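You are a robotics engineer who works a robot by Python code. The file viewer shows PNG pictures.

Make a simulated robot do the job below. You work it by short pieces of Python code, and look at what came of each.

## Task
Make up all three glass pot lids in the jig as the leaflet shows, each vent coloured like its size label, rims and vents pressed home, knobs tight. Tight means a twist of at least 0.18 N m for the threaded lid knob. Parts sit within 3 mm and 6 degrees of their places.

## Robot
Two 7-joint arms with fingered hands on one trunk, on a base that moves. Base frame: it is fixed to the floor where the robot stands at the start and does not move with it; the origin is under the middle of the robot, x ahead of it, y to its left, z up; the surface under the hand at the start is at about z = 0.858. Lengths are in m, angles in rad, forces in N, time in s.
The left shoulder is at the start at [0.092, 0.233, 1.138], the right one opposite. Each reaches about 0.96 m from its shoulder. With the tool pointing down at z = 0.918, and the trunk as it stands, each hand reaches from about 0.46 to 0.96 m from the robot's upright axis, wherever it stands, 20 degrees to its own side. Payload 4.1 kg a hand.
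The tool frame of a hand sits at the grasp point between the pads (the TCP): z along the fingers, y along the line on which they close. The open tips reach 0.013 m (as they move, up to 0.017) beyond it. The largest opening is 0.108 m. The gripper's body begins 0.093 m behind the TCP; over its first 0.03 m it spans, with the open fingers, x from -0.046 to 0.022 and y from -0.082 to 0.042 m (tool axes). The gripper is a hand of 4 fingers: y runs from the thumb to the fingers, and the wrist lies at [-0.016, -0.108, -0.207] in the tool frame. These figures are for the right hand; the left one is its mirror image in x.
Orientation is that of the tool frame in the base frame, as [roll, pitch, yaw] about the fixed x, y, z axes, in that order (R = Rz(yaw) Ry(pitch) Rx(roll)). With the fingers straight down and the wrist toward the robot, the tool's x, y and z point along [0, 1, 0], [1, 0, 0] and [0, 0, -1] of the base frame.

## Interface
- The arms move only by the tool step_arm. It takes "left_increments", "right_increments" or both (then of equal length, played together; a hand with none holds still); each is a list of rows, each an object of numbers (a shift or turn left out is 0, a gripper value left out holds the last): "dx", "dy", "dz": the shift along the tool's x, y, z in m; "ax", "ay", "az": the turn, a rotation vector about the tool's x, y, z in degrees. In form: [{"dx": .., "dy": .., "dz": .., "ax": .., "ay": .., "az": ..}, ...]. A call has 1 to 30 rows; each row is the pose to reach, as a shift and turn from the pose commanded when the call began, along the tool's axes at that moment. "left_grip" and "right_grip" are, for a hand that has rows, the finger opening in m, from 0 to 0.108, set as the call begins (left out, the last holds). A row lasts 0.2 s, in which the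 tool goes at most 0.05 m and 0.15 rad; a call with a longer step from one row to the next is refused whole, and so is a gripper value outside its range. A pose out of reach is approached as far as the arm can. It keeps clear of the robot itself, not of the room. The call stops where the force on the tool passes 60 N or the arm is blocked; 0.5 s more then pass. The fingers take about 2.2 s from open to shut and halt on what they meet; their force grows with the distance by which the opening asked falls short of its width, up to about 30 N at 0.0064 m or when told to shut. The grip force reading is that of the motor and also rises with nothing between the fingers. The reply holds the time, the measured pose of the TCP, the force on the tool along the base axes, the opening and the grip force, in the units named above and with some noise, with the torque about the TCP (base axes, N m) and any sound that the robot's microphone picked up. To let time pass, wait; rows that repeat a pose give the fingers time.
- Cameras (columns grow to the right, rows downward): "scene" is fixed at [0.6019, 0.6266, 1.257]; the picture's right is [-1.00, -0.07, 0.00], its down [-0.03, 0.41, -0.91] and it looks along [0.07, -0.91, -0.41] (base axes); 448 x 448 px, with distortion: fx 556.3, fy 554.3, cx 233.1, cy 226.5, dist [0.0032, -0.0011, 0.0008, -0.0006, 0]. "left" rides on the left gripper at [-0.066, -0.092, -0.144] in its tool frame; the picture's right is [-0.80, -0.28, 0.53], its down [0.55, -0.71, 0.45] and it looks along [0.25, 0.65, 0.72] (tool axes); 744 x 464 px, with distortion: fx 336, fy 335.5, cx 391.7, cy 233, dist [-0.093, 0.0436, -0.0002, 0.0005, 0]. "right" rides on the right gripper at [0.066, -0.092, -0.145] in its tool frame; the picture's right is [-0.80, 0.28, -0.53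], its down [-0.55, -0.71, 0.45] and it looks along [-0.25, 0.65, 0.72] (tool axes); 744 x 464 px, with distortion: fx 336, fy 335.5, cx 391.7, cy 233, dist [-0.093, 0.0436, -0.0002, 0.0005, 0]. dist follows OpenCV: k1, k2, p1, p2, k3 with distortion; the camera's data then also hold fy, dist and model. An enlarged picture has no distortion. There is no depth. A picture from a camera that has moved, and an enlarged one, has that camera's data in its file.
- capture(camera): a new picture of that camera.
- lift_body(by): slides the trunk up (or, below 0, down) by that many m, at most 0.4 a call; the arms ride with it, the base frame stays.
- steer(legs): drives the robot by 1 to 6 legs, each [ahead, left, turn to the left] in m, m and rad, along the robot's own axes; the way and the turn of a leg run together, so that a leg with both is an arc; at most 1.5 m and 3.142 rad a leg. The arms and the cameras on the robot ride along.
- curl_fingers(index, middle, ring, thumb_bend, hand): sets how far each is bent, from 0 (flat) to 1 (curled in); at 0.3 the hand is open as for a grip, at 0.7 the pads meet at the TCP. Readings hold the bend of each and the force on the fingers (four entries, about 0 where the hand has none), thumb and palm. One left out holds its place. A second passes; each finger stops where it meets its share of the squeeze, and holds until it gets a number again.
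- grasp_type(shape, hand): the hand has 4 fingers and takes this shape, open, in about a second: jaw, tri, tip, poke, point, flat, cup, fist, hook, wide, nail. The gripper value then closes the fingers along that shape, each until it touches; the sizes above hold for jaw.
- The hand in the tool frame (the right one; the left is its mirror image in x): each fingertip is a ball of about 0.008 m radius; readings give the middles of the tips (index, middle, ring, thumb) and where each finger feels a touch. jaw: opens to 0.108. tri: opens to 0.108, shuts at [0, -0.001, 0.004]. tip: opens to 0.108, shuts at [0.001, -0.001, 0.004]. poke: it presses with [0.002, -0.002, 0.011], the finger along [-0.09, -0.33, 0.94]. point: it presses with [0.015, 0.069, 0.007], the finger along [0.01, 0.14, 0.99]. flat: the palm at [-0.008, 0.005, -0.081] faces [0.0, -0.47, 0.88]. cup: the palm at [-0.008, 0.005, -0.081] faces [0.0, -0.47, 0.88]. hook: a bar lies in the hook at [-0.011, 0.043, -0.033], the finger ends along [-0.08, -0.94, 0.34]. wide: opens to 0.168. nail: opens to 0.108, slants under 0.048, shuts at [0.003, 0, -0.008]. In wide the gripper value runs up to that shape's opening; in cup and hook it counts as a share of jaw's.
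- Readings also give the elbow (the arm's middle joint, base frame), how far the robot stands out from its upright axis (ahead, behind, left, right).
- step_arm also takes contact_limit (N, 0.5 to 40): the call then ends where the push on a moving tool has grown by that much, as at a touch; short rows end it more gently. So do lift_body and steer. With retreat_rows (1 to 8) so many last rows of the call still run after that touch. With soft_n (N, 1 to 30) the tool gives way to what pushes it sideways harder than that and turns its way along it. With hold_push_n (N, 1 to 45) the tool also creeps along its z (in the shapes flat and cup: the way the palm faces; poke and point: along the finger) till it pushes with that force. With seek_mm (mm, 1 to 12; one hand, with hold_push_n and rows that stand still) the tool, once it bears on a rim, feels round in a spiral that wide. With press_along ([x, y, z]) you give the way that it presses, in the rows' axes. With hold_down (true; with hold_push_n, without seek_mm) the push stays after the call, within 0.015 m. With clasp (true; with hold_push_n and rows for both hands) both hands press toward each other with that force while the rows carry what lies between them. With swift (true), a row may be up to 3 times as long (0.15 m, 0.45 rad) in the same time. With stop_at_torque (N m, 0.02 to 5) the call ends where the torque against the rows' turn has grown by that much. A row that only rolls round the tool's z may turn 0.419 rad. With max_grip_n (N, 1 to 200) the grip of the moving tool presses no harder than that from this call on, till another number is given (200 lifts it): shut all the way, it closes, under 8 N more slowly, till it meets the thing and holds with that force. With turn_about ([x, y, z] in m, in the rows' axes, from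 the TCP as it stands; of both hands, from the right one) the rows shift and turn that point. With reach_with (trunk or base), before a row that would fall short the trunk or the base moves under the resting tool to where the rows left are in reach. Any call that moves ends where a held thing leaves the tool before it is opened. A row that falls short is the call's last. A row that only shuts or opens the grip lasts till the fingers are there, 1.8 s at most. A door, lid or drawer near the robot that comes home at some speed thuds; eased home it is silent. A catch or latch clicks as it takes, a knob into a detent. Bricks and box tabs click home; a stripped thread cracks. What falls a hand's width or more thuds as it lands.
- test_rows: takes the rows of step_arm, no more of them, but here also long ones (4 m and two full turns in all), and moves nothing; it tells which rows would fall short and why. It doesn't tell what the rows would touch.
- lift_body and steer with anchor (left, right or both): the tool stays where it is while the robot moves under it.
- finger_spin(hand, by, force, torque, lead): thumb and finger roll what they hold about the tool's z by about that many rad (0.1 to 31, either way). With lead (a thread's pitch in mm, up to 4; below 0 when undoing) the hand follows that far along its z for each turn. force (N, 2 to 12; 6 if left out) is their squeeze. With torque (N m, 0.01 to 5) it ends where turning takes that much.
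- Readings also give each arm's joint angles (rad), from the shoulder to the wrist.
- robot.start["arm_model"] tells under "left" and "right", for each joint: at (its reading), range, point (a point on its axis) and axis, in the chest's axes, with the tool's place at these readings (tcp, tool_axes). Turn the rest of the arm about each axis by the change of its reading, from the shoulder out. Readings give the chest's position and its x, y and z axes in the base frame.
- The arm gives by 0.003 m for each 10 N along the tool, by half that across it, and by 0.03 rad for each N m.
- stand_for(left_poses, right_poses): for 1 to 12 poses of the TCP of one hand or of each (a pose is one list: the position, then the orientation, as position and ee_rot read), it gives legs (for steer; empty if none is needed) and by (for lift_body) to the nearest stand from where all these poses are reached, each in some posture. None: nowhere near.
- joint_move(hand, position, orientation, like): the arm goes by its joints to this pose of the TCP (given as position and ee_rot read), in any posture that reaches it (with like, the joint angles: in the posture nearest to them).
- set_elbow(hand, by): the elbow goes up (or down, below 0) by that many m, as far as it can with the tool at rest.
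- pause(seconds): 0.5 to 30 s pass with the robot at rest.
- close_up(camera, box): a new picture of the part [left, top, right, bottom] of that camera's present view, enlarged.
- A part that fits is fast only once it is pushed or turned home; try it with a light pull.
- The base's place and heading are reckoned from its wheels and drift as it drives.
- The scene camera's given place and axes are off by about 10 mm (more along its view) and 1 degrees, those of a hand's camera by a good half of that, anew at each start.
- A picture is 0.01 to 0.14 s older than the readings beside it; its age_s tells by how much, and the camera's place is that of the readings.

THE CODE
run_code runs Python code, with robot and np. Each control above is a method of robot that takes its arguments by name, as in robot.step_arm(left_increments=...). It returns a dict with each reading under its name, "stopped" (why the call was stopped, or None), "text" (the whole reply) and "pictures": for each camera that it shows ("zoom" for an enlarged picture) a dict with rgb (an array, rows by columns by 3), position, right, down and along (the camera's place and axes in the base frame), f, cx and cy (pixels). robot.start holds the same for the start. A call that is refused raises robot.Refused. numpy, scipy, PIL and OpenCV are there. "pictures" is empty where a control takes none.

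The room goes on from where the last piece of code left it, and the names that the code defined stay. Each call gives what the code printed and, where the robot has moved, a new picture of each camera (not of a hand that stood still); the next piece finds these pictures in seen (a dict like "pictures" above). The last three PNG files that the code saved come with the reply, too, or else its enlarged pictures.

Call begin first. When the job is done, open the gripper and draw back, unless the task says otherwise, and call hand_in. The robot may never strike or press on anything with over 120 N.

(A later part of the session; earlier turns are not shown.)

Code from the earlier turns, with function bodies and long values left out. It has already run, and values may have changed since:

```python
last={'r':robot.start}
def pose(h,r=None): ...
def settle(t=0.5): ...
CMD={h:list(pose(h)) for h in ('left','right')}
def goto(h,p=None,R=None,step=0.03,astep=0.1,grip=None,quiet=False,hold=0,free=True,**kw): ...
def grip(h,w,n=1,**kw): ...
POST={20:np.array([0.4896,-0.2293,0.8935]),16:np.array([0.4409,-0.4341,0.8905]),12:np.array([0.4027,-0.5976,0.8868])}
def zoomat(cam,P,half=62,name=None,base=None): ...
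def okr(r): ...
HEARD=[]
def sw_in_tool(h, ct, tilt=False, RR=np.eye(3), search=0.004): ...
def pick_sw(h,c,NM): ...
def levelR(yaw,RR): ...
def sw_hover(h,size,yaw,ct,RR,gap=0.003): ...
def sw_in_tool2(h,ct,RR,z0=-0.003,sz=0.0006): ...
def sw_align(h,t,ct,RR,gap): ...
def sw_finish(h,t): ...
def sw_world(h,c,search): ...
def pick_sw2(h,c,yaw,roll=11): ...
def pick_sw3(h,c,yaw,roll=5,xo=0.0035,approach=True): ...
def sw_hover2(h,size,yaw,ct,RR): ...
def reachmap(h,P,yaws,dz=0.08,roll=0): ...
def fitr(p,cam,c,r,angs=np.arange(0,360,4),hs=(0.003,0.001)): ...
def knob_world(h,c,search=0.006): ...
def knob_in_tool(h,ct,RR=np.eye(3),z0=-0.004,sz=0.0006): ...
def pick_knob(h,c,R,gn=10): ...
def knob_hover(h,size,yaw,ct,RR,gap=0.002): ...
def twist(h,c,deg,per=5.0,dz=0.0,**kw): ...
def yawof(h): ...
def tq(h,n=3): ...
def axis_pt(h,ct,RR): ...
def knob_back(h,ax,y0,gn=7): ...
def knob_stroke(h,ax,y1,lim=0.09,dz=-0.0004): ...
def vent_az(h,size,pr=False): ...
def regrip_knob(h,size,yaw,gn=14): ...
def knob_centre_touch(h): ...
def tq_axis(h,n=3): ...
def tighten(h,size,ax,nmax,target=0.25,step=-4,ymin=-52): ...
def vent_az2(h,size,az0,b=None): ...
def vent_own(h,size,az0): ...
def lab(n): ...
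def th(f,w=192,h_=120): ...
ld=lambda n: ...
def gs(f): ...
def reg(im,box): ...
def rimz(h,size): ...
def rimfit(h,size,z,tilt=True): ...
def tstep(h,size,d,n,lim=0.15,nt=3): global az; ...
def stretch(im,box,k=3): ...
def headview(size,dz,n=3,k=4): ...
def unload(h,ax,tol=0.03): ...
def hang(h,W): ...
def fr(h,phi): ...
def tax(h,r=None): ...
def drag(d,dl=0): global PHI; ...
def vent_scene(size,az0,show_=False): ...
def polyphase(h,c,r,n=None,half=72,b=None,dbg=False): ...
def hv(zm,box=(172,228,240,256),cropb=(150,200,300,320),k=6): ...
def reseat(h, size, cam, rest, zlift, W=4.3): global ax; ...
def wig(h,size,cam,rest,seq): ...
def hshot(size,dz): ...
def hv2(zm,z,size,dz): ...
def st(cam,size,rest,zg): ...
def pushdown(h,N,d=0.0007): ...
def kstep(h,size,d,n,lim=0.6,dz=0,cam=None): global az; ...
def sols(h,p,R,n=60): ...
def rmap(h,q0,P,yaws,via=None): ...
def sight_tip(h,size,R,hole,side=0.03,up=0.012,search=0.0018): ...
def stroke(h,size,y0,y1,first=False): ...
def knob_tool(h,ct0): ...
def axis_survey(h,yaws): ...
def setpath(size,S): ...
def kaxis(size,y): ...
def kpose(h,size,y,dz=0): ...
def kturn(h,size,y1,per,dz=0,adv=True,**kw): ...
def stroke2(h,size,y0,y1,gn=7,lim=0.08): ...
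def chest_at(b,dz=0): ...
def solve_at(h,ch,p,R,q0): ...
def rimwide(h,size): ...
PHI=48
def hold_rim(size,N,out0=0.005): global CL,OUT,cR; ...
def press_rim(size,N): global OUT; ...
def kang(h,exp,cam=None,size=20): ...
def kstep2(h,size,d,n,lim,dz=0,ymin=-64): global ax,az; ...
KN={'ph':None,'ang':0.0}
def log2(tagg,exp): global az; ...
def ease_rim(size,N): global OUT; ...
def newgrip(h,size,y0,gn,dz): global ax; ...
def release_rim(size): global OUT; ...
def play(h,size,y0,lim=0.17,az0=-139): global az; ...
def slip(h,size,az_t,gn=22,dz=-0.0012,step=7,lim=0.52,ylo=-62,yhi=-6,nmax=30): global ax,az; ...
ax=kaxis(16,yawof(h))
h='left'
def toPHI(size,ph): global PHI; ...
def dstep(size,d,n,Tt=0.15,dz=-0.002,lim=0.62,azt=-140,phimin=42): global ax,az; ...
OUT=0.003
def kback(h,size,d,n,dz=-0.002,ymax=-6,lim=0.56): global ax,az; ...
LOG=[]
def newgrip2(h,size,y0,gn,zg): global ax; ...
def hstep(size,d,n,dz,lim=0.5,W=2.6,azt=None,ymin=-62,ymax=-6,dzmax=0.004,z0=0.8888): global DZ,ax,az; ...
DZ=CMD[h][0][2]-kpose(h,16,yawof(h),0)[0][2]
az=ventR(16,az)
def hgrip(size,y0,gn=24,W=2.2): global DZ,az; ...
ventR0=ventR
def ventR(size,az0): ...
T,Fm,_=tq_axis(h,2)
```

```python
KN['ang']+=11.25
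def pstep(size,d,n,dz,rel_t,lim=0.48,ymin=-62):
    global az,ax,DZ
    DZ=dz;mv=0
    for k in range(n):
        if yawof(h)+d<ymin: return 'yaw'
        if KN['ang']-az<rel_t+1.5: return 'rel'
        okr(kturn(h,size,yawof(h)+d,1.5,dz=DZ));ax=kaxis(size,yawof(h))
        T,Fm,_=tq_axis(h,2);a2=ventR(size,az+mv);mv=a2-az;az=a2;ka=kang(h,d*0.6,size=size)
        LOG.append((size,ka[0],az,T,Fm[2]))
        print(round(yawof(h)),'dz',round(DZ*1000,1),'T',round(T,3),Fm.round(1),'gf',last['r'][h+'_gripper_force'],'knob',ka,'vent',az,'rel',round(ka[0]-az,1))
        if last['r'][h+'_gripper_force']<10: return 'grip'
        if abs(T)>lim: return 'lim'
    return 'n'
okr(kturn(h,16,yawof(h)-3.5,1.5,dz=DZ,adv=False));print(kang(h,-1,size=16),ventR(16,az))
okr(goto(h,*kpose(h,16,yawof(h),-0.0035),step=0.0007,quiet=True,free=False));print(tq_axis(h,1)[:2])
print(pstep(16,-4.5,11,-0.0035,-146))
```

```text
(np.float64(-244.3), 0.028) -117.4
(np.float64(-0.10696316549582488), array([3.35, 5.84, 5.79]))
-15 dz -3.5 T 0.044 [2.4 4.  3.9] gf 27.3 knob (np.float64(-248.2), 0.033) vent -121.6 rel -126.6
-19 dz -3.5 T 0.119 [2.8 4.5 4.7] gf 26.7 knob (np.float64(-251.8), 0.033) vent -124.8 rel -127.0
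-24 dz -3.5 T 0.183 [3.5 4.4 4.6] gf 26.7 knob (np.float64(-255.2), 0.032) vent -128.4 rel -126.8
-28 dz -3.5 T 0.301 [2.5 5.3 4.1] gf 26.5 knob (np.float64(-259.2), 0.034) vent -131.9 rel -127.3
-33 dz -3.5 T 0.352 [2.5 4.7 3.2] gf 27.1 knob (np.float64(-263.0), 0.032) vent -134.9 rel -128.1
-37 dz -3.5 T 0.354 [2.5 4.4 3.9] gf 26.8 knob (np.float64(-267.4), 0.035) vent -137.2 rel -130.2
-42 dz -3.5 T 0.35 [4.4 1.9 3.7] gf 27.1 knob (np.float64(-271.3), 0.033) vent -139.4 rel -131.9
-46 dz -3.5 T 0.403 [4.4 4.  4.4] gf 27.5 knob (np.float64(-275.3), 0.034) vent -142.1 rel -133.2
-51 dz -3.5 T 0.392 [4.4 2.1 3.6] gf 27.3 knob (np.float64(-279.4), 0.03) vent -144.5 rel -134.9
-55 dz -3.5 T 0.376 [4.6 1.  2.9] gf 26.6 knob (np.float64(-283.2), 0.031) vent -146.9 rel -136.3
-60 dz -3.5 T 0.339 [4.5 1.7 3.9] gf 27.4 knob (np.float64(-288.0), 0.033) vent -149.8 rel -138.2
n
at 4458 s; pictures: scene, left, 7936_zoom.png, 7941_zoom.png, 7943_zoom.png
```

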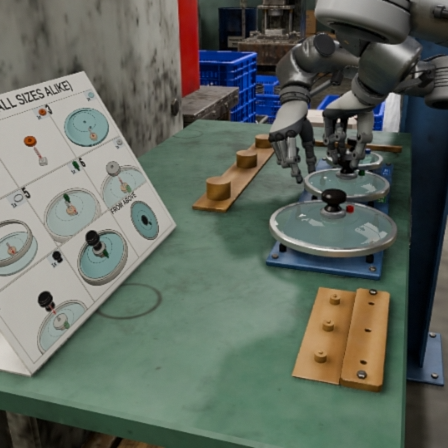

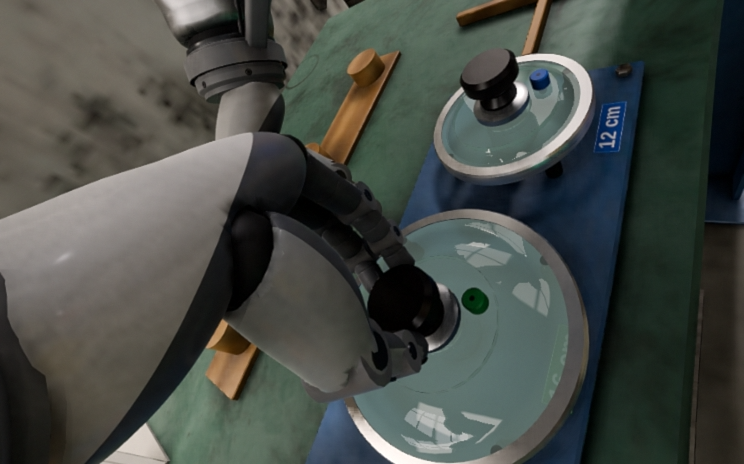

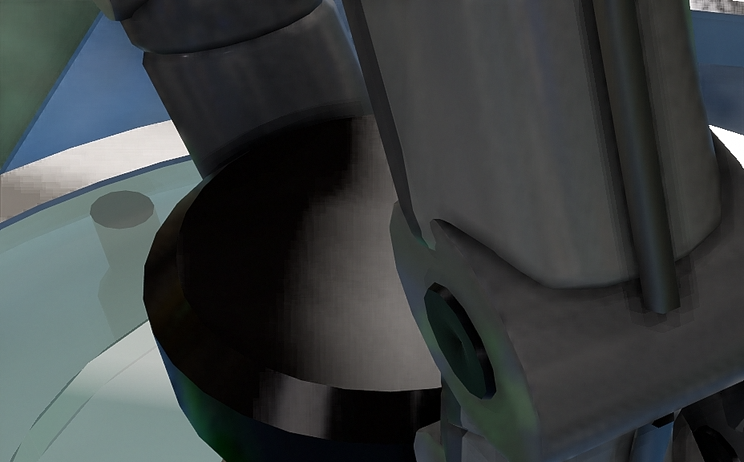

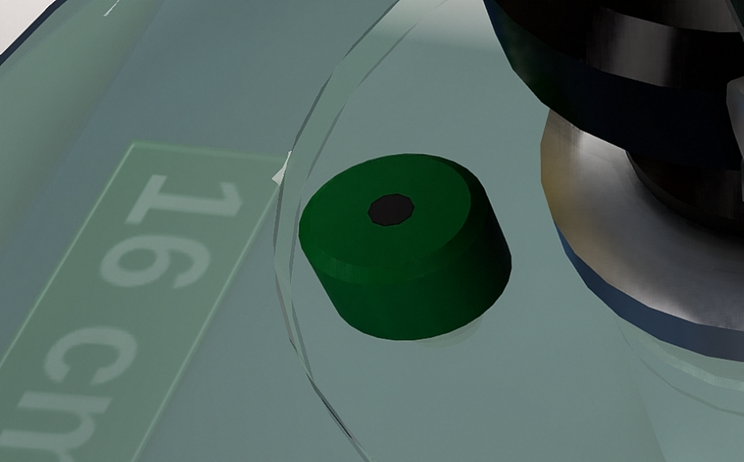

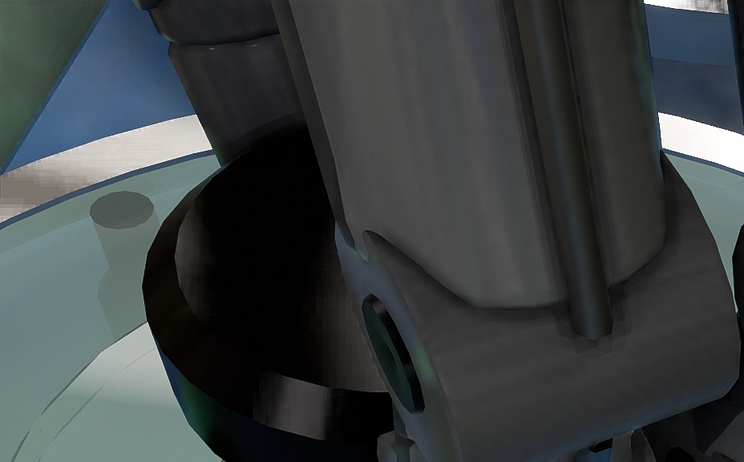

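```python
def pgrip(size,y0,gn,dz):
    global DZ,az
    a0=az;k0=KN['ang']
    if last['r'][h+'_gripper_force']>8:
        T=tq_axis(h,1)[0]
        if abs(T)>0.08: okr(kturn(h,size,yawof(h)+T/0.08,1.5,dz=DZ,adv=False))
        okr(goto(h,*kpose(h,size,yawof(h),-0.0012),step=0.0007,quiet=True,free=False))
    newgrip2(h,size,y0,gn,-0.0012)
    okr(goto(h,*kpose(h,size,y0,dz),step=0.0007,quiet=True,free=False));DZ=dz;az=ventR(size,az+3);kang(h,0,size=size)
    e=(k0+az-a0)-KN['ang'];KN['ang']+=11.25*round(e/11.25);print('  start',az,round(KN['ang'],1),'rel',round(KN['ang']-az,1),tq_axis(h,1)[:2])
pgrip(16,-7,28,-0.0045)
print(pstep(16,-4,12,-0.0045,-999,lim=0.49))
```

```text
open F [-0.24, -0.01, -0.1] z err 6.5
  grip [-1.76, 0.17, 0.16] 28.1 (np.float64(-284.1), 0.032) [[-0.0071, 0.0173, 0.0039], [0.0082, 0.0181, 0.0039], None, [0.0018, -0.0207, 0.0031]] [[-0.009, 0.0221, 0.0043], [0.0109, 0.0217, 0.0036], [0.0274, -0.0043, -0.0719], [0.002, -0.0253, 0.003]] [13.0, 10.6, 0.0, 0.0, 26.1, 0.0]
  start -145.5 -284.2 rel -138.7 (np.float64(0.03152967038127019), array([-0.72,  2.46,  8.81]))
-11 dz -4.5 T 0.229 [-1.4  1.4  7.6] gf 28.6 knob (np.float64(-286.2), 0.033) vent -147.2 rel -139.0
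-15 dz -4.5 T 0.348 [-0.7  2.   7. ] gf 28.2 knob (np.float64(-290.2), 0.032) vent -151.0 rel -139.2
-19 dz -4.5 T 0.426 [-1.4  3.8  6.9] gf 28.1 knob (np.float64(-292.8), 0.035) vent -153.7 rel -139.1
-23 dz -4.5 T 0.36 [0.8 3.9 7.2] gf 28.5 knob (np.float64(-294.1), 0.032) vent -154.9 rel -139.2
-27 dz -4.5 T 0.354 [2.1 5.6 7.5] gf 28.5 knob (np.float64(-295.4), 0.03) vent -156.2 rel -139.2
-31 dz -4.5 T 0.434 [0.4 4.  7.3] gf 28.1 knob (np.float64(-296.6), 0.031) vent -157.4 rel -139.2
-35 dz -4.5 T 0.522 [2.2 6.4 5. ] gf 28.3 knob (np.float64(-297.8), 0.03) vent -158.6 rel -139.2
lim
at 4487 s; pictures: scene, left, 8006_zoom.png, 8011_zoom.png, 8013_zoom.png
```

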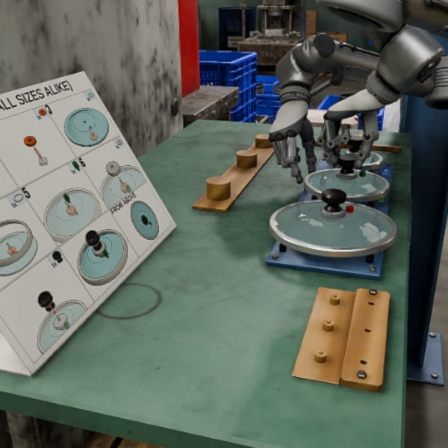

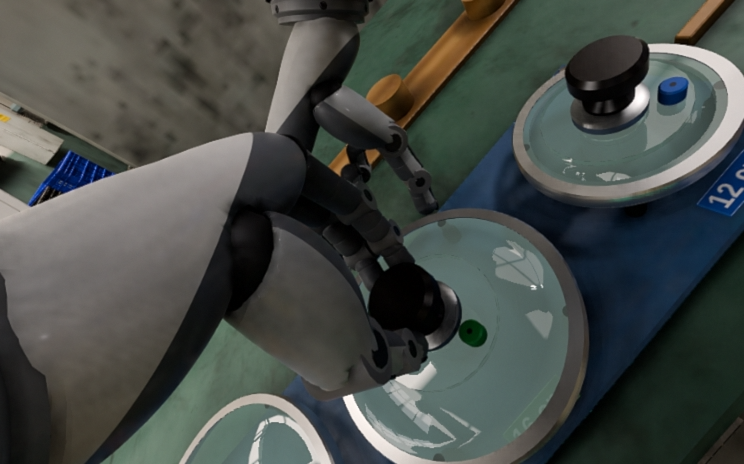

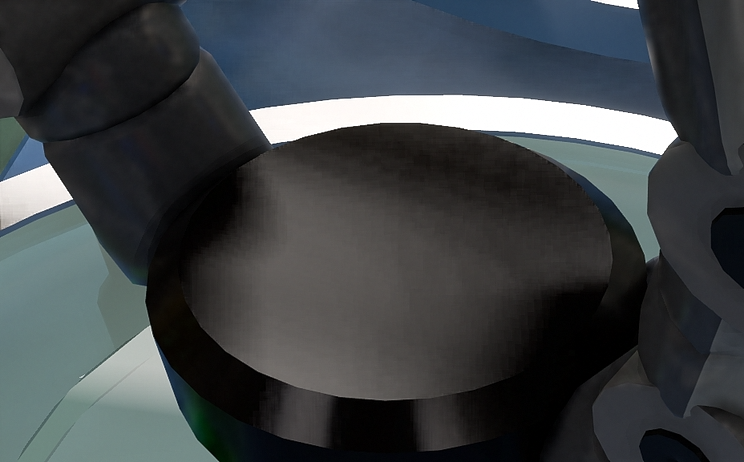

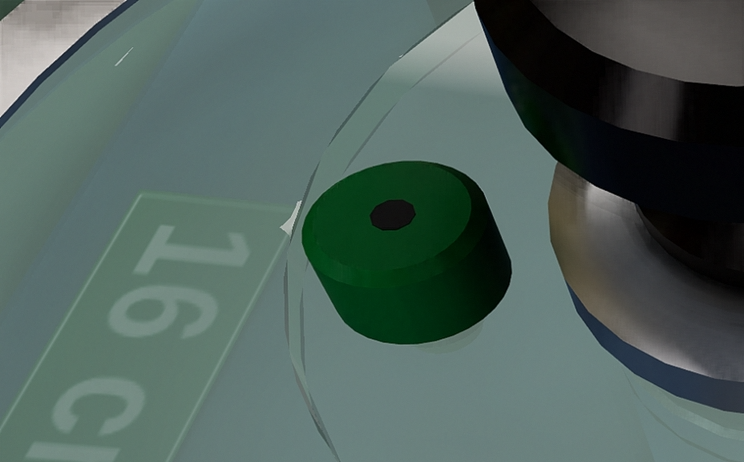

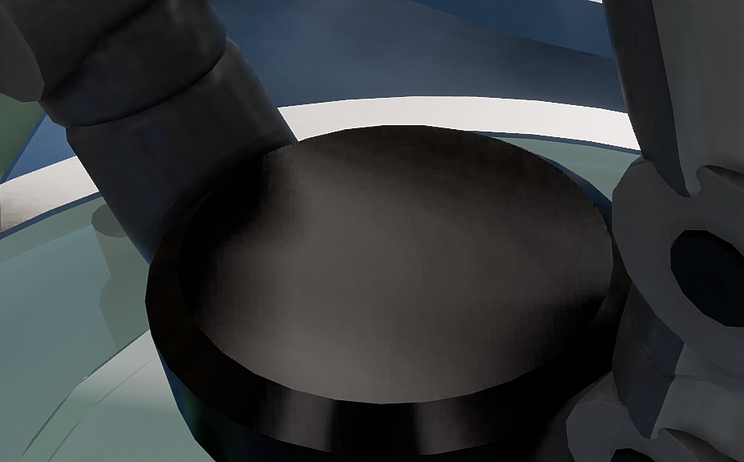

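```python
def hgrip(size,y0,gn=24,W=2.2):
    global DZ,az
    a0=az;k0=KN['ang']
    if last['r'][h+'_gripper_force']>8:
        T=tq_axis(h,1)[0]
        if abs(T)>0.08: okr(kturn(h,size,yawof(h)+T/0.08,1.5,dz=DZ,adv=False))
        okr(goto(h,*kpose(h,size,yawof(h),-0.0012),step=0.0007,quiet=True,free=False))
    newgrip2(h,size,y0,gn,-0.0015);hang(h,W);DZ=CMD[h][0][2]-kpose(h,size,yawof(h),0)[0][2];az=ventR(size,az);kang(h,0,size=size)
    e=(k0+az-a0)-KN['ang'];KN['ang']+=11.25*round(e/11.25);print('  start',az,round(KN['ang'],1),'rel',round(KN['ang']-az,1))
hgrip(16,-62,gn=27)
print(hstep(16,6.8,8,DZ+0.0005,lim=0.54))
hgrip(16,-62,gn=25)
print(hstep(16,6.8,6,DZ+0.0005,lim=0.54))
```

```text
open F [0.01, -0.06, 0.21] z err 4.6
  grip [-0.02, -0.84, -0.15] 19.3 (np.float64(-302.4), 0.032) [[-0.0073, 0.0166, 0.0045], [0.0072, 0.0157, 0.0041], None, [0.0023, -0.0208, 0.0033]] [[-0.0111, 0.0206, 0.0043], [0.0106, 0.0214, 0.0039], [0.0279, -0.0047, -0.0711], [0.002, -0.0261, 0.0034]] [9.3, 6.2, 0.0, 0.0, 16.3, 0.0]
  hang 4 [-1.4 -1.2 -2.8]
  start -152.2 -290.7 rel -138.5
-55 dz 1.5 T -0.014 [ 0.4  0.2 -3.1] gf 27.1 knob (np.float64(-284.7), 0.032) vent -146.1 rim [ 441.1 -432.4  891.6] [0.7 0.4]
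-48 dz 1.1 T -0.187 [ 0.7 -1.1 -3.4] gf 26.8 knob (np.float64(-279.7), 0.035) vent -142.5 rim [ 441.2 -432.4  891.7] [0.1 1. ]
-42 dz 0.7 T -0.295 [ 0.4  0.1 -2.7] gf 27.4 knob (np.float64(-274.9), 0.036) vent -137.3 rim [ 441.  -432.6  890.5] [0.1 1.1]
-35 dz 0.7 T -0.361 [ 2.2 -1.1 -3. ] gf 27.1 knob (np.float64(-269.0), 0.029) vent -135.2 rim [ 441.1 -432.7  890.8] [-1.   1.4]
-28 dz 0.7 T -0.347 [ 1.4 -0.7 -0.9] gf 27.0 knob (np.float64(-263.3), 0.031) vent -129.7 rim [ 441.  -432.5  891.1] [-1.  -0.3]
-21 dz 0.3 T -0.305 [ 2.4  0.1 -0.7] gf 27.1 knob (np.float64(-255.7), 0.032) vent -125.8 rim [ 440.9 -432.6  890.7] [-1.4 -0.7]
-14 dz 0.3 T -0.283 [ 0.3  1.3 -3. ] gf 26.8 knob (np.float64(-249.4), 0.03) vent -120.0 rim [ 440.9 -432.7  890.7] [-0.6 -1.1]
-8 dz 0.3 T -0.289 [ 2.5  1.4 -2.7] gf 26.9 knob (np.float64(-243.2), 0.031) vent -116.4 rim [ 440.8 -432.7  890.7] [-0.8 -1.2]
n
  open F [0.42, 0.06, 0.57] z err 6.8
  grip [2.35, 1.59, 0.8] 25.2 (np.float64(-244.3), 0.033) [[-0.0076, 0.0164, 0.0044], [0.0065, 0.0171, 0.0048], None, [-0.0005, -0.0209, 0.0028]] [[-0.01, 0.0214, 0.0038], [0.01, 0.0206, 0.0043], [0.0266, -0.004, -0.0709], [0.0026, -0.0265, 0.0026]] [11.4, 10.2, 0.0, 0.0, 21.7, 0.0]
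  hang 5 [ 0.6  0.1 -3.2]
  start -120.5 -245.1 rel -124.6
-55 dz 2.0 T -0.197 [ 0.6 -0.8 -3.1] gf 25.2 knob (np.float64(-239.1), 0.032) vent -113.3 rim [ 440.9 -433.1  890.3] [-1.   1.2]
-48 dz 2.0 T -0.251 [ 1.3 -0.2 -5.1] gf 24.9 knob (np.float64(-232.5), 0.031) vent -110.3 rim [ 440.9 -433.1  890.6] [-1.6  0.5]
-42 dz 2.0 T -0.244 [ 0.5  0.8 -0.8] gf 24.8 knob (np.float64(-225.5), 0.031) vent -105.7 rim [ 441.  -433.2  890.5] [-1.5  0.1]
-35 dz 2.0 T -0.215 [ 1.6  0.9 -0.8] gf 25.8 knob (np.float64(-219.6), 0.024) vent -101.8 rim [ 441.  -433.2  890.3] [-0.7 -0.3]
-28 dz 2.0 T -0.203 [ 1.9 -0.1 -3.1] gf 25.3 knob (np.float64(-211.7), 0.025) vent -98.2 rim [ 440.8 -433.3  890.5] [-1.8 -0.4]
-21 dz 2.0 T -0.195 [ 2.7  0.9 -1.4] gf 24.8 knob (np.float64(-207.2), 0.023) vent -94.8 rim [ 440.9 -433.4  890.7] [-1.2 -0.3]
n
at 4575 s; pictures: scene, left, 8225_zoom.png, 8227_zoom.png, 8229_zoom.png
```

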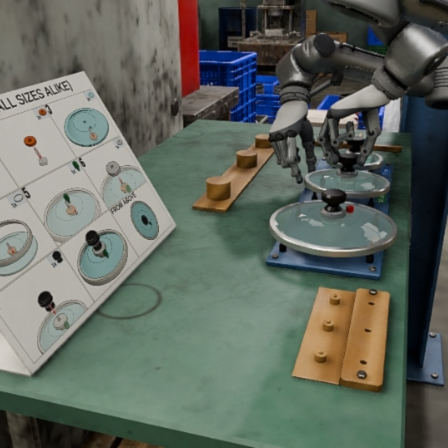

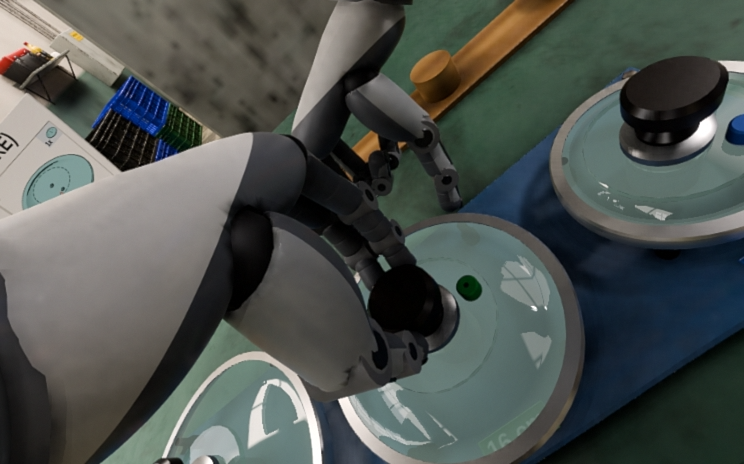

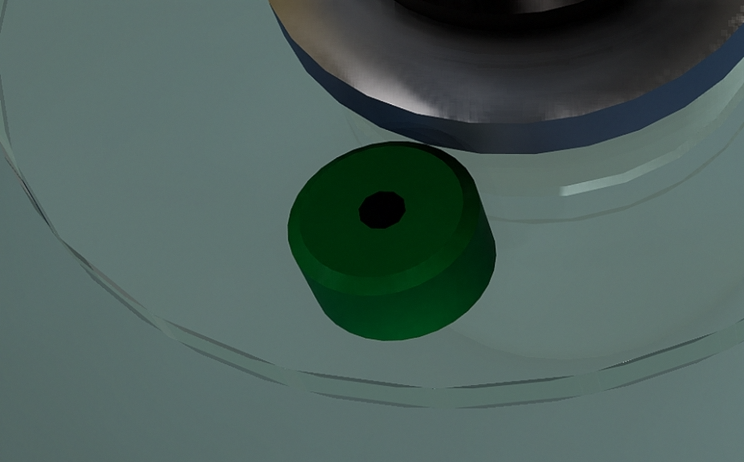

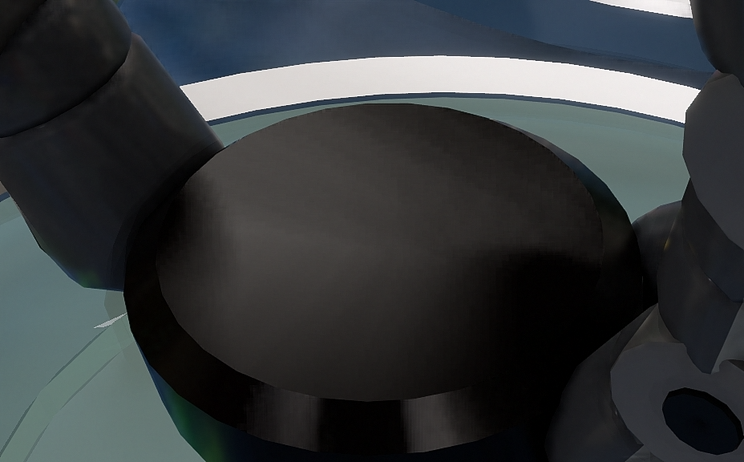

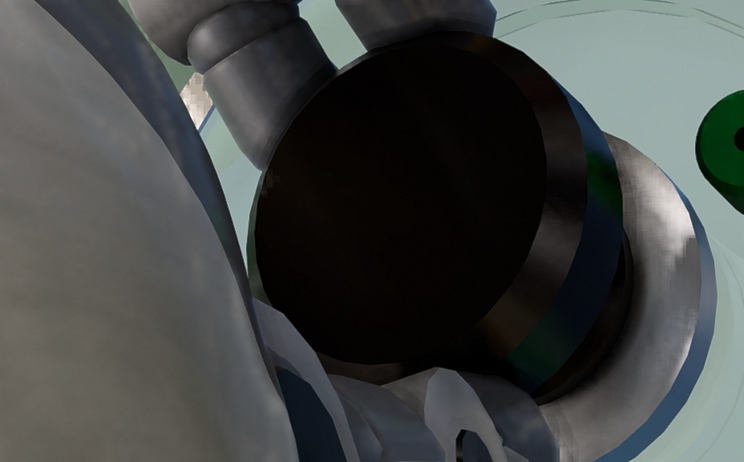

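```python
pgrip(16,-7,25,-0.002)
print(OUT,PHI);OUT=0.004;press_rim(16,10)
az=ventR(16,az)
print(pstep(16,-5,11,-0.002,-143,lim=0.46))
```

```text
open F [-0.11, 0.16, 0.0] z err 6.5
  grip [0.27, 0.46, -0.39] 21.7 (np.float64(-208.3), 0.032) [[-0.0079, 0.0178, 0.0038], [0.0086, 0.0162, 0.0043], None, [0.0004, -0.02, 0.0037]] [[-0.0102, 0.0216, 0.0043], [0.0091, 0.0213, 0.0036], [0.0267, -0.0047, -0.0708], [0.0022, -0.025, 0.0024]] [10.5, 10.2, 0.1, 0.1, 19.9, 0.0]
  start -94.8 -208.3 rel -113.5 (np.float64(0.00836866036851119), array([ 0.38, -1.26,  2.1 ]))
0.009000000000000001 60
  out -3.2 [  0.2 -10.5  -0. ] [6.0, 0.1, 0.0, 0.0, 3.8, 0.1] (array([ 0.4391, -0.4319,  0.889 ]), array([-0.2, -0.3]))
-12 dz -2.0 T 0.192 [-1.7  3.8  3.7] gf 25.2 knob (np.float64(-211.9), 0.037) vent -94.2 rel -117.7
-17 dz -2.0 T 0.243 [0.9 2.6 1.3] gf 25.1 knob (np.float64(-216.1), 0.032) vent -94.3 rel -121.8
-22 dz -2.0 T 0.234 [0.7 2.6 1. ] gf 24.9 knob (np.float64(-221.2), 0.031) vent -94.3 rel -126.9
-27 dz -2.0 T 0.24 [-2.   2.9  3. ] gf 25.3 knob (np.float64(-225.6), 0.034) vent -94.3 rel -131.3
-32 dz -2.0 T 0.287 [-2.2  3.1  2.3] gf 24.9 knob (np.float64(-229.6), 0.035) vent -94.4 rel -135.2
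-37 dz -2.0 T 0.308 [-2.1  3.1  1.1] gf 24.6 knob (np.float64(-234.1), 0.03) vent -94.4 rel -139.7
-42 dz -2.0 T 0.316 [-2.   1.9  0.4] gf 24.9 knob (np.float64(-239.2), 0.032) vent -94.6 rel -144.6
rel
at 4615 s; pictures: scene, right, left, 8314_zoom.png, 8319_zoom.png, 8321_zoom.png
```

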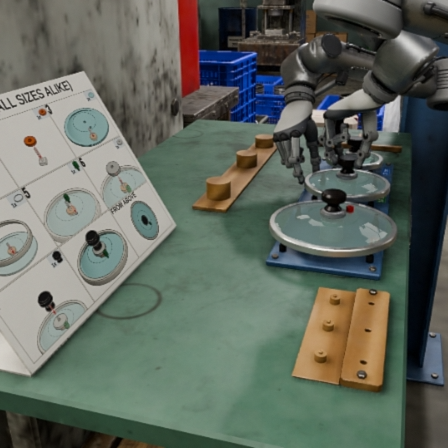

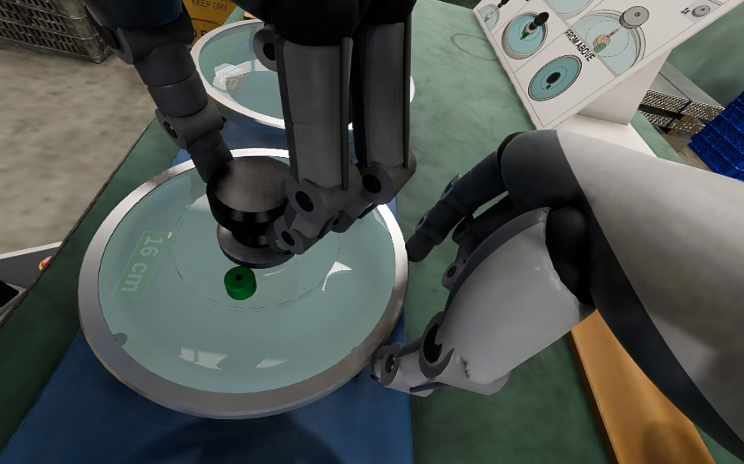

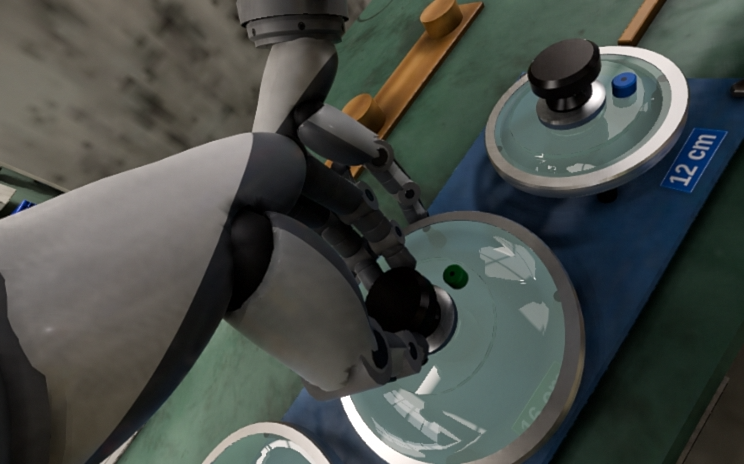

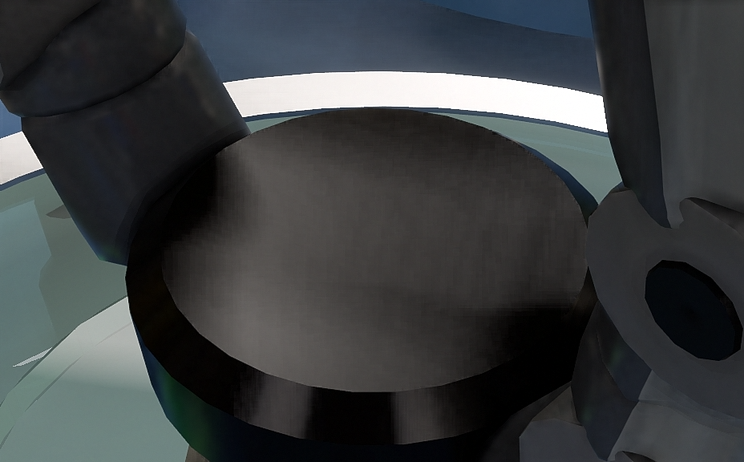

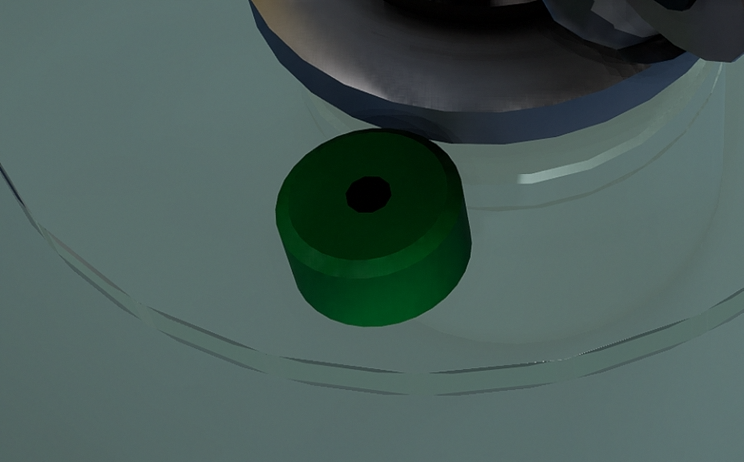

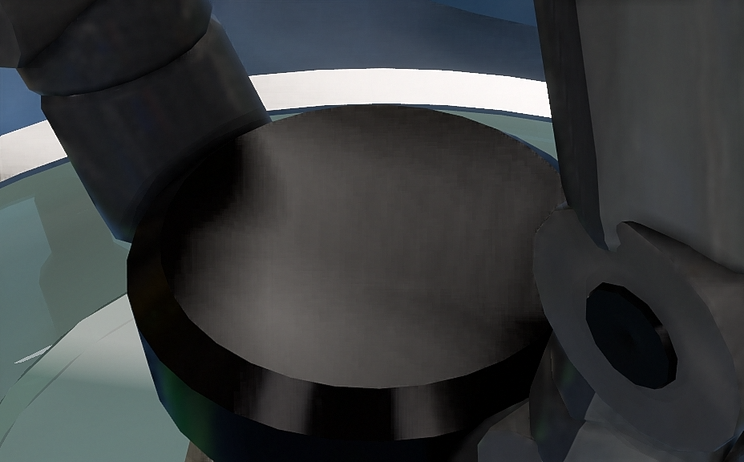

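```python
okr(kturn(h,16,yawof(h)+3.5,1.5,dz=DZ,adv=False))
grip(h,0.047,n=2);grip(h,0.047,n=1);settle();e0=pose(h)[0]-CMD[h][0]
release_rim(16);settle();e1=pose(h)[0]-CMD[h][0];print((e0*1000).round(1),(e1*1000).round(1))
S=axis_survey(h,[-62,-45,-25,-7]);setpath(16,S)
hgrip(16,-7,gn=28)
print(hstep(16,-5,11,DZ+0.0005,lim=0.49))
```

```text
! ['stopped in row 4 (right hand): the held thing left the tool; the commanded pose is now the measured one']
[ 3.3 -2.5  7.1] [ 2.9 -2.3  7.4]
   -62 [-0.7 -0.2 -5.2] 117 0.53 [ 438.2 -431.6  930.9]
   -45 [-0.6 -1.2 -5.6] 116 0.29 [ 437.6 -431.3  931.3]
   -25 [ 1.  -0.7 -5.3] 110 0.36 [ 438.8 -430.8  931.1]
   -7 [ 1.6 -1.3 -5.5] 103 0.9 [ 438.  -430.5  931.2]
  open F [-0.25, 0.45, 0.08] z err 6.9
  grip [1.99, -0.35, -0.02] 22.2 (np.float64(-235.5), 0.024) [[-0.0076, 0.0178, 0.0042], [0.0079, 0.0161, 0.0042], None, [0.0018, -0.02, 0.0029]] [[-0.0102, 0.0218, 0.0042], [0.0104, 0.021, 0.004], [0.027, -0.0045, -0.0708], [0.0019, -0.0251, 0.0032]] [11.5, 11.5, 0.0, 0.1, 19.5, 0.1]
  hang 5 [ 0.7 -0.2 -3.3]
  start -92.6 -236.1 rel -143.5
-12 dz 2.0 T 0.015 [ 1.2 -0.1 -3.3] gf 28.2 knob (np.float64(-240.6), 0.027) vent -98.0 rim [ 440.7 -432.5  890.9] [-1.  -0.2]
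-17 dz 1.6 T 0.128 [ 1.6  0.  -3.6] gf 27.9 knob (np.float64(-243.2), 0.032) vent -101.4 rim [ 440.6 -432.7  890.9] [-1.5  0.3]
-22 dz 1.2 T 0.274 [ 0.3 -0.7 -1.1] gf 27.7 knob (np.float64(-248.2), 0.03) vent -104.6 rim [ 440.7 -432.3  891.2] [-0.8 -0.2]
-27 dz 0.8 T 0.214 [ 1.   0.2 -1. ] gf 27.6 knob (np.float64(-253.3), 0.032) vent -109.1 rim [ 440.7 -432.4  890.1] [-0.8 -0.7]
-32 dz 0.8 T 0.318 [ 2.2  1.7 -1. ] gf 28.0 knob (np.float64(-256.8), 0.03) vent -111.3 rim [ 440.5 -433.1  890.1] [-0.9 -1.3]
-37 dz 0.8 T 0.321 [ 2.5  0.7 -3. ] gf 27.4 knob (np.float64(-261.6), 0.031) vent -115.5 rim [ 440.6 -433.   890.3] [-1.1 -1. ]
-42 dz 0.8 T 0.319 [ 2.6 -1.4 -1.5] gf 27.8 knob (np.float64(-266.2), 0.031) vent -120.8 rim [ 440.8 -432.9  890.1] [-1.6 -0.5]
-47 dz 0.8 T 0.351 [ 1.8  0.7 -3.4] gf 27.8 knob (np.float64(-272.2), 0.033) vent -123.5 rim [ 440.8 -433.   890.1] [-1.2 -0.8]
-52 dz 0.8 T 0.367 [ 1.6  0.6 -3.2] gf 28.0 knob (np.float64(-277.3), 0.031) vent -126.9 rim [ 440.8 -433.   890.4] [-1.3 -1. ]
-57 dz 0.8 T 0.371 [ 1.   0.8 -1.3] gf 27.8 knob (np.float64(-281.0), 0.037) vent -130.9 rim [ 440.9 -433.1  890.4] [-1.3 -1. ]
-62 dz 0.8 T 0.371 [ 1.   0.4 -3.6] gf 27.7 knob (np.float64(-286.0), 0.033) vent -135.0 rim [ 440.9 -433.   890.2] [-1.2 -0.9]
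n
at 4681 s; pictures: scene, right, left, 8480_zoom.png, 8487_zoom.png, 8489_zoom.png
```

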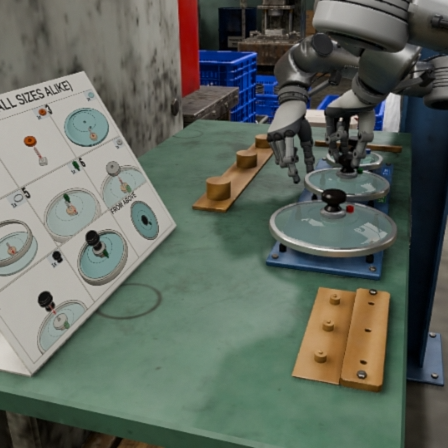

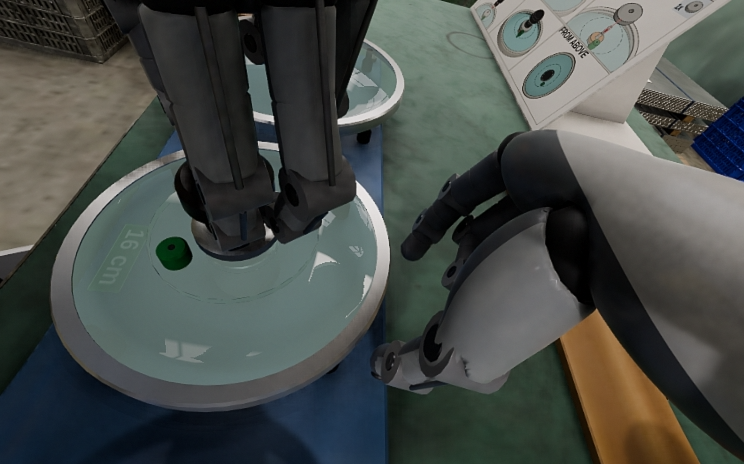

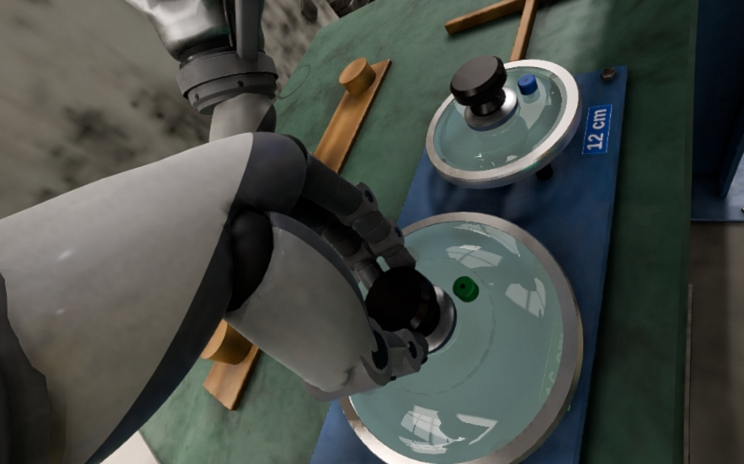

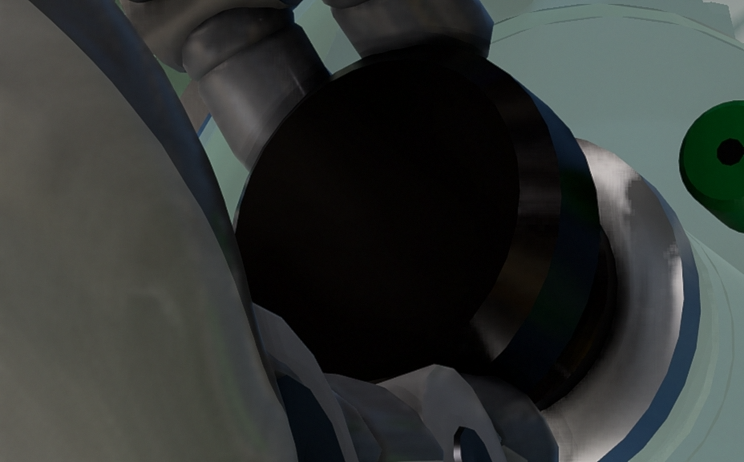

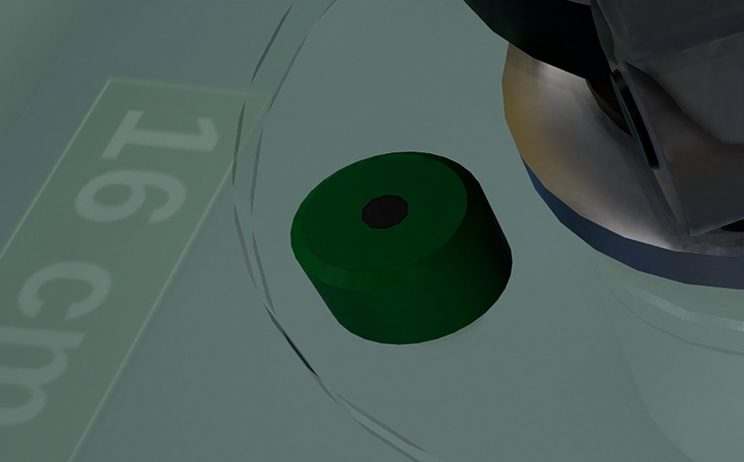

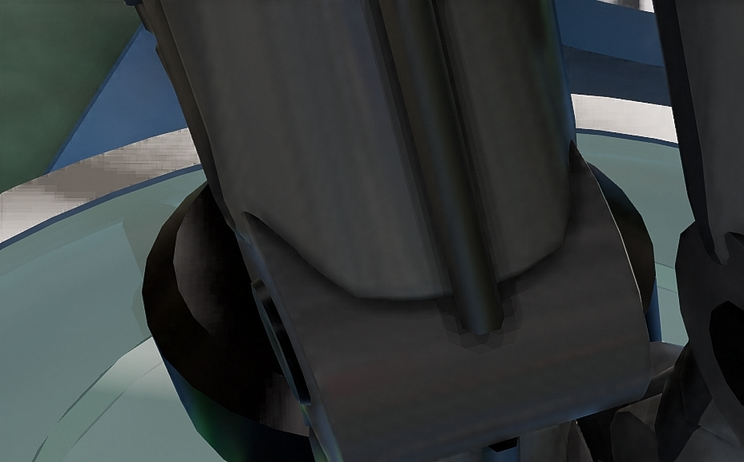

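```python
hgrip(16,-15,gn=28)
print(hstep(16,-4,11,DZ,lim=0.48,azt=-149))
```

```text
open F [0.47, 0.28, 0.02] z err 7.1
  grip [-0.51, 2.16, 0.01] 28.0 (np.float64(-281.3), 0.028) [[-0.0094, 0.0175, 0.0042], [0.008, 0.0179, 0.0047], None, [0.0003, -0.0191, 0.0033]] [[-0.01, 0.0221, 0.0039], [0.0092, 0.0225, 0.004], [0.0272, -0.0047, -0.0706], [0.0015, -0.0236, 0.0035]] [14.0, 13.5, 0.0, 0.1, 27.7, 0.0]
  hang 2 [-0.7  0.8 -2.8]
  start -129.3 -281.9 rel -152.6
-19 dz -0.0 T 0.266 [-1.2  0.7 -0.5] gf 27.9 knob (np.float64(-283.5), 0.034) vent -130.9 rim [ 441.1 -432.9  889.7] [ 0.  -0.6]
-23 dz 0.4 T 0.405 [-1.7  0.9 -2.6] gf 28.5 knob (np.float64(-284.2), 0.035) vent -131.3 rim [ 441.1 -432.9  889.8] [ 0.2 -0.5]
-27 dz 0.4 T 0.4 [-2.8  0.1 -1.1] gf 27.9 knob (np.float64(-284.3), 0.034) vent -131.4 rim [ 441.2 -432.8  889.8] [ 0.1 -0.4]
-31 dz 0.8 T 0.626 [-1.8  1.1 -2.8] gf 28.1 knob (np.float64(-284.8), 0.033) vent -131.8 rim [ 441.1 -432.9  889.9] [ 0.2 -0.4]
lim
at 4708 s; pictures: scene, left, 8546_zoom.png, 8553_zoom.png, 8555_zoom.png
```

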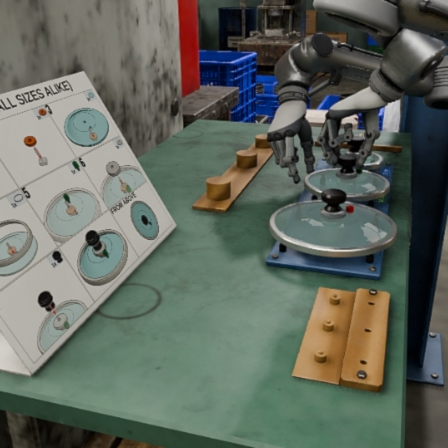

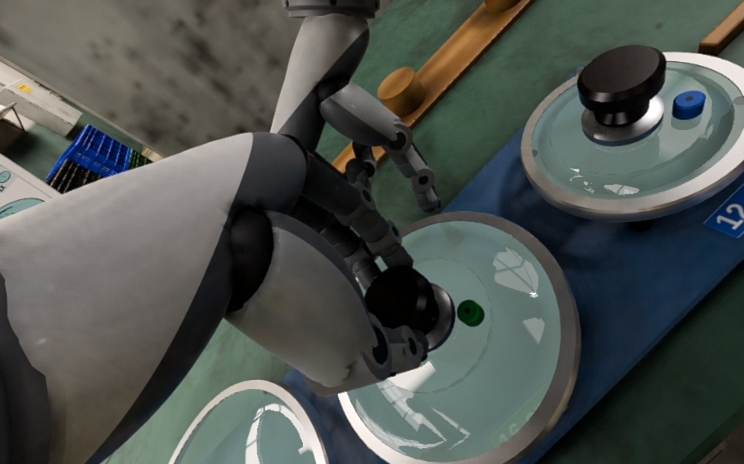

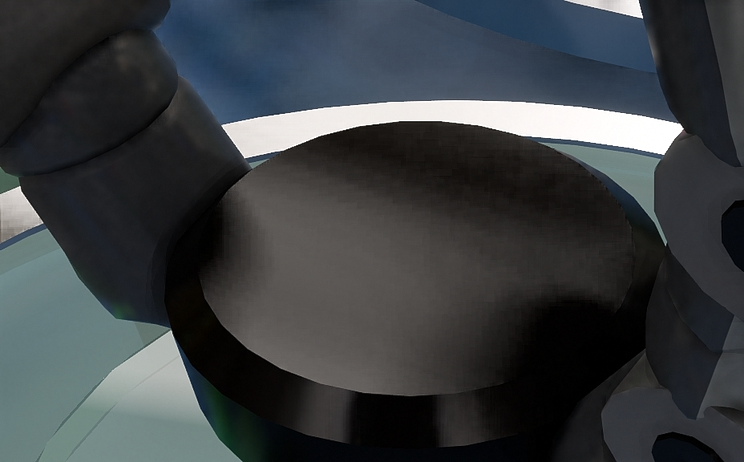

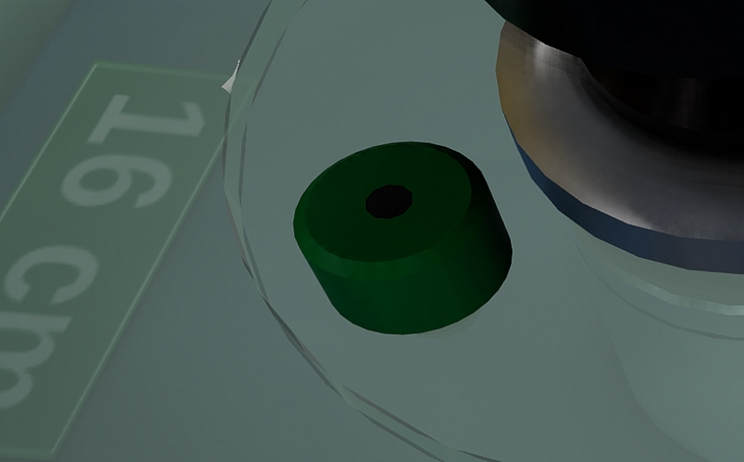

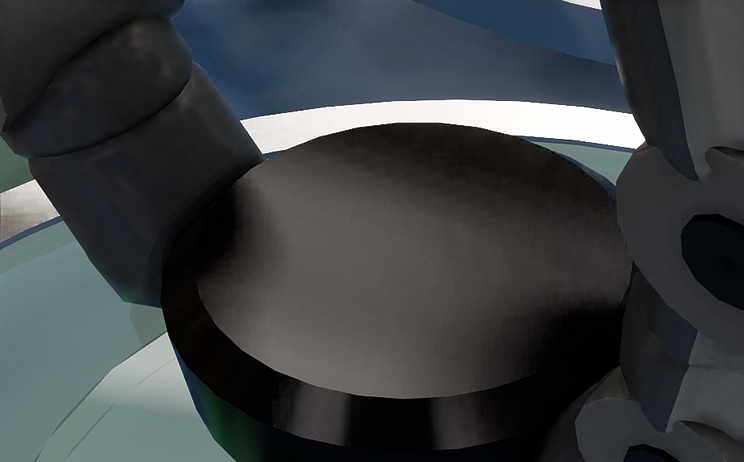

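```python
print(HEARD[-2:])
hgrip(16,-12,gn=27)
print(hstep(16,-2.5,14,DZ+0.0005,lim=0.43,azt=-144))
```

```text
[(1447.7, 'heard: snap'), (1536.7, 'heard: snap')]
  open F [-0.15, 0.07, -0.41] z err 7.4
  grip [1.27, 2.62, 0.39] 27.0 (np.float64(-281.3), 0.031) [[-0.0076, 0.0172, 0.0048], [0.0081, 0.0163, 0.0038], None, [-0.0002, -0.0212, 0.0026]] [[-0.0096, 0.022, 0.0039], [0.0094, 0.0209, 0.0038], [0.0277, -0.005, -0.0703], [0.0017, -0.0266, 0.0029]] [12.9, 14.2, 0.1, 0.0, 24.7, 0.0]
  hang 1 [ 0.4  1.3 -2.6]
  start -129.4 -281.5 rel -152.1
-14 dz -0.0 T 0.097 [-0.2  1.7 -1.2] gf 27.5 knob (np.float64(-283.1), 0.032) vent -130.6 rim [ 441.1 -432.9  889.2] [-0.1 -0.7]
-17 dz 0.4 T 0.258 [ 2.6  2.1 -3. ] gf 27.2 knob (np.float64(-283.7), 0.033) vent -131.2 rim [ 441.  -433.   889.4] [-0.2 -0.9]
-20 dz 0.4 T 0.427 [ 2.3  1.7 -2. ] gf 26.7 knob (np.float64(-284.1), 0.03) vent -131.3 rim [ 441.1 -433.   889.4] [-0.3 -0.9]
-22 dz 0.8 T 0.439 [ 3.4  1.5 -2.5] gf 26.6 knob (np.float64(-284.3), 0.035) vent -131.5 rim [ 441.  -432.9  889.4] [-0.3 -0.9]
lim
at 4732 s; pictures: scene, left, 8613_zoom.png, 8620_zoom.png, 8622_zoom.png
```

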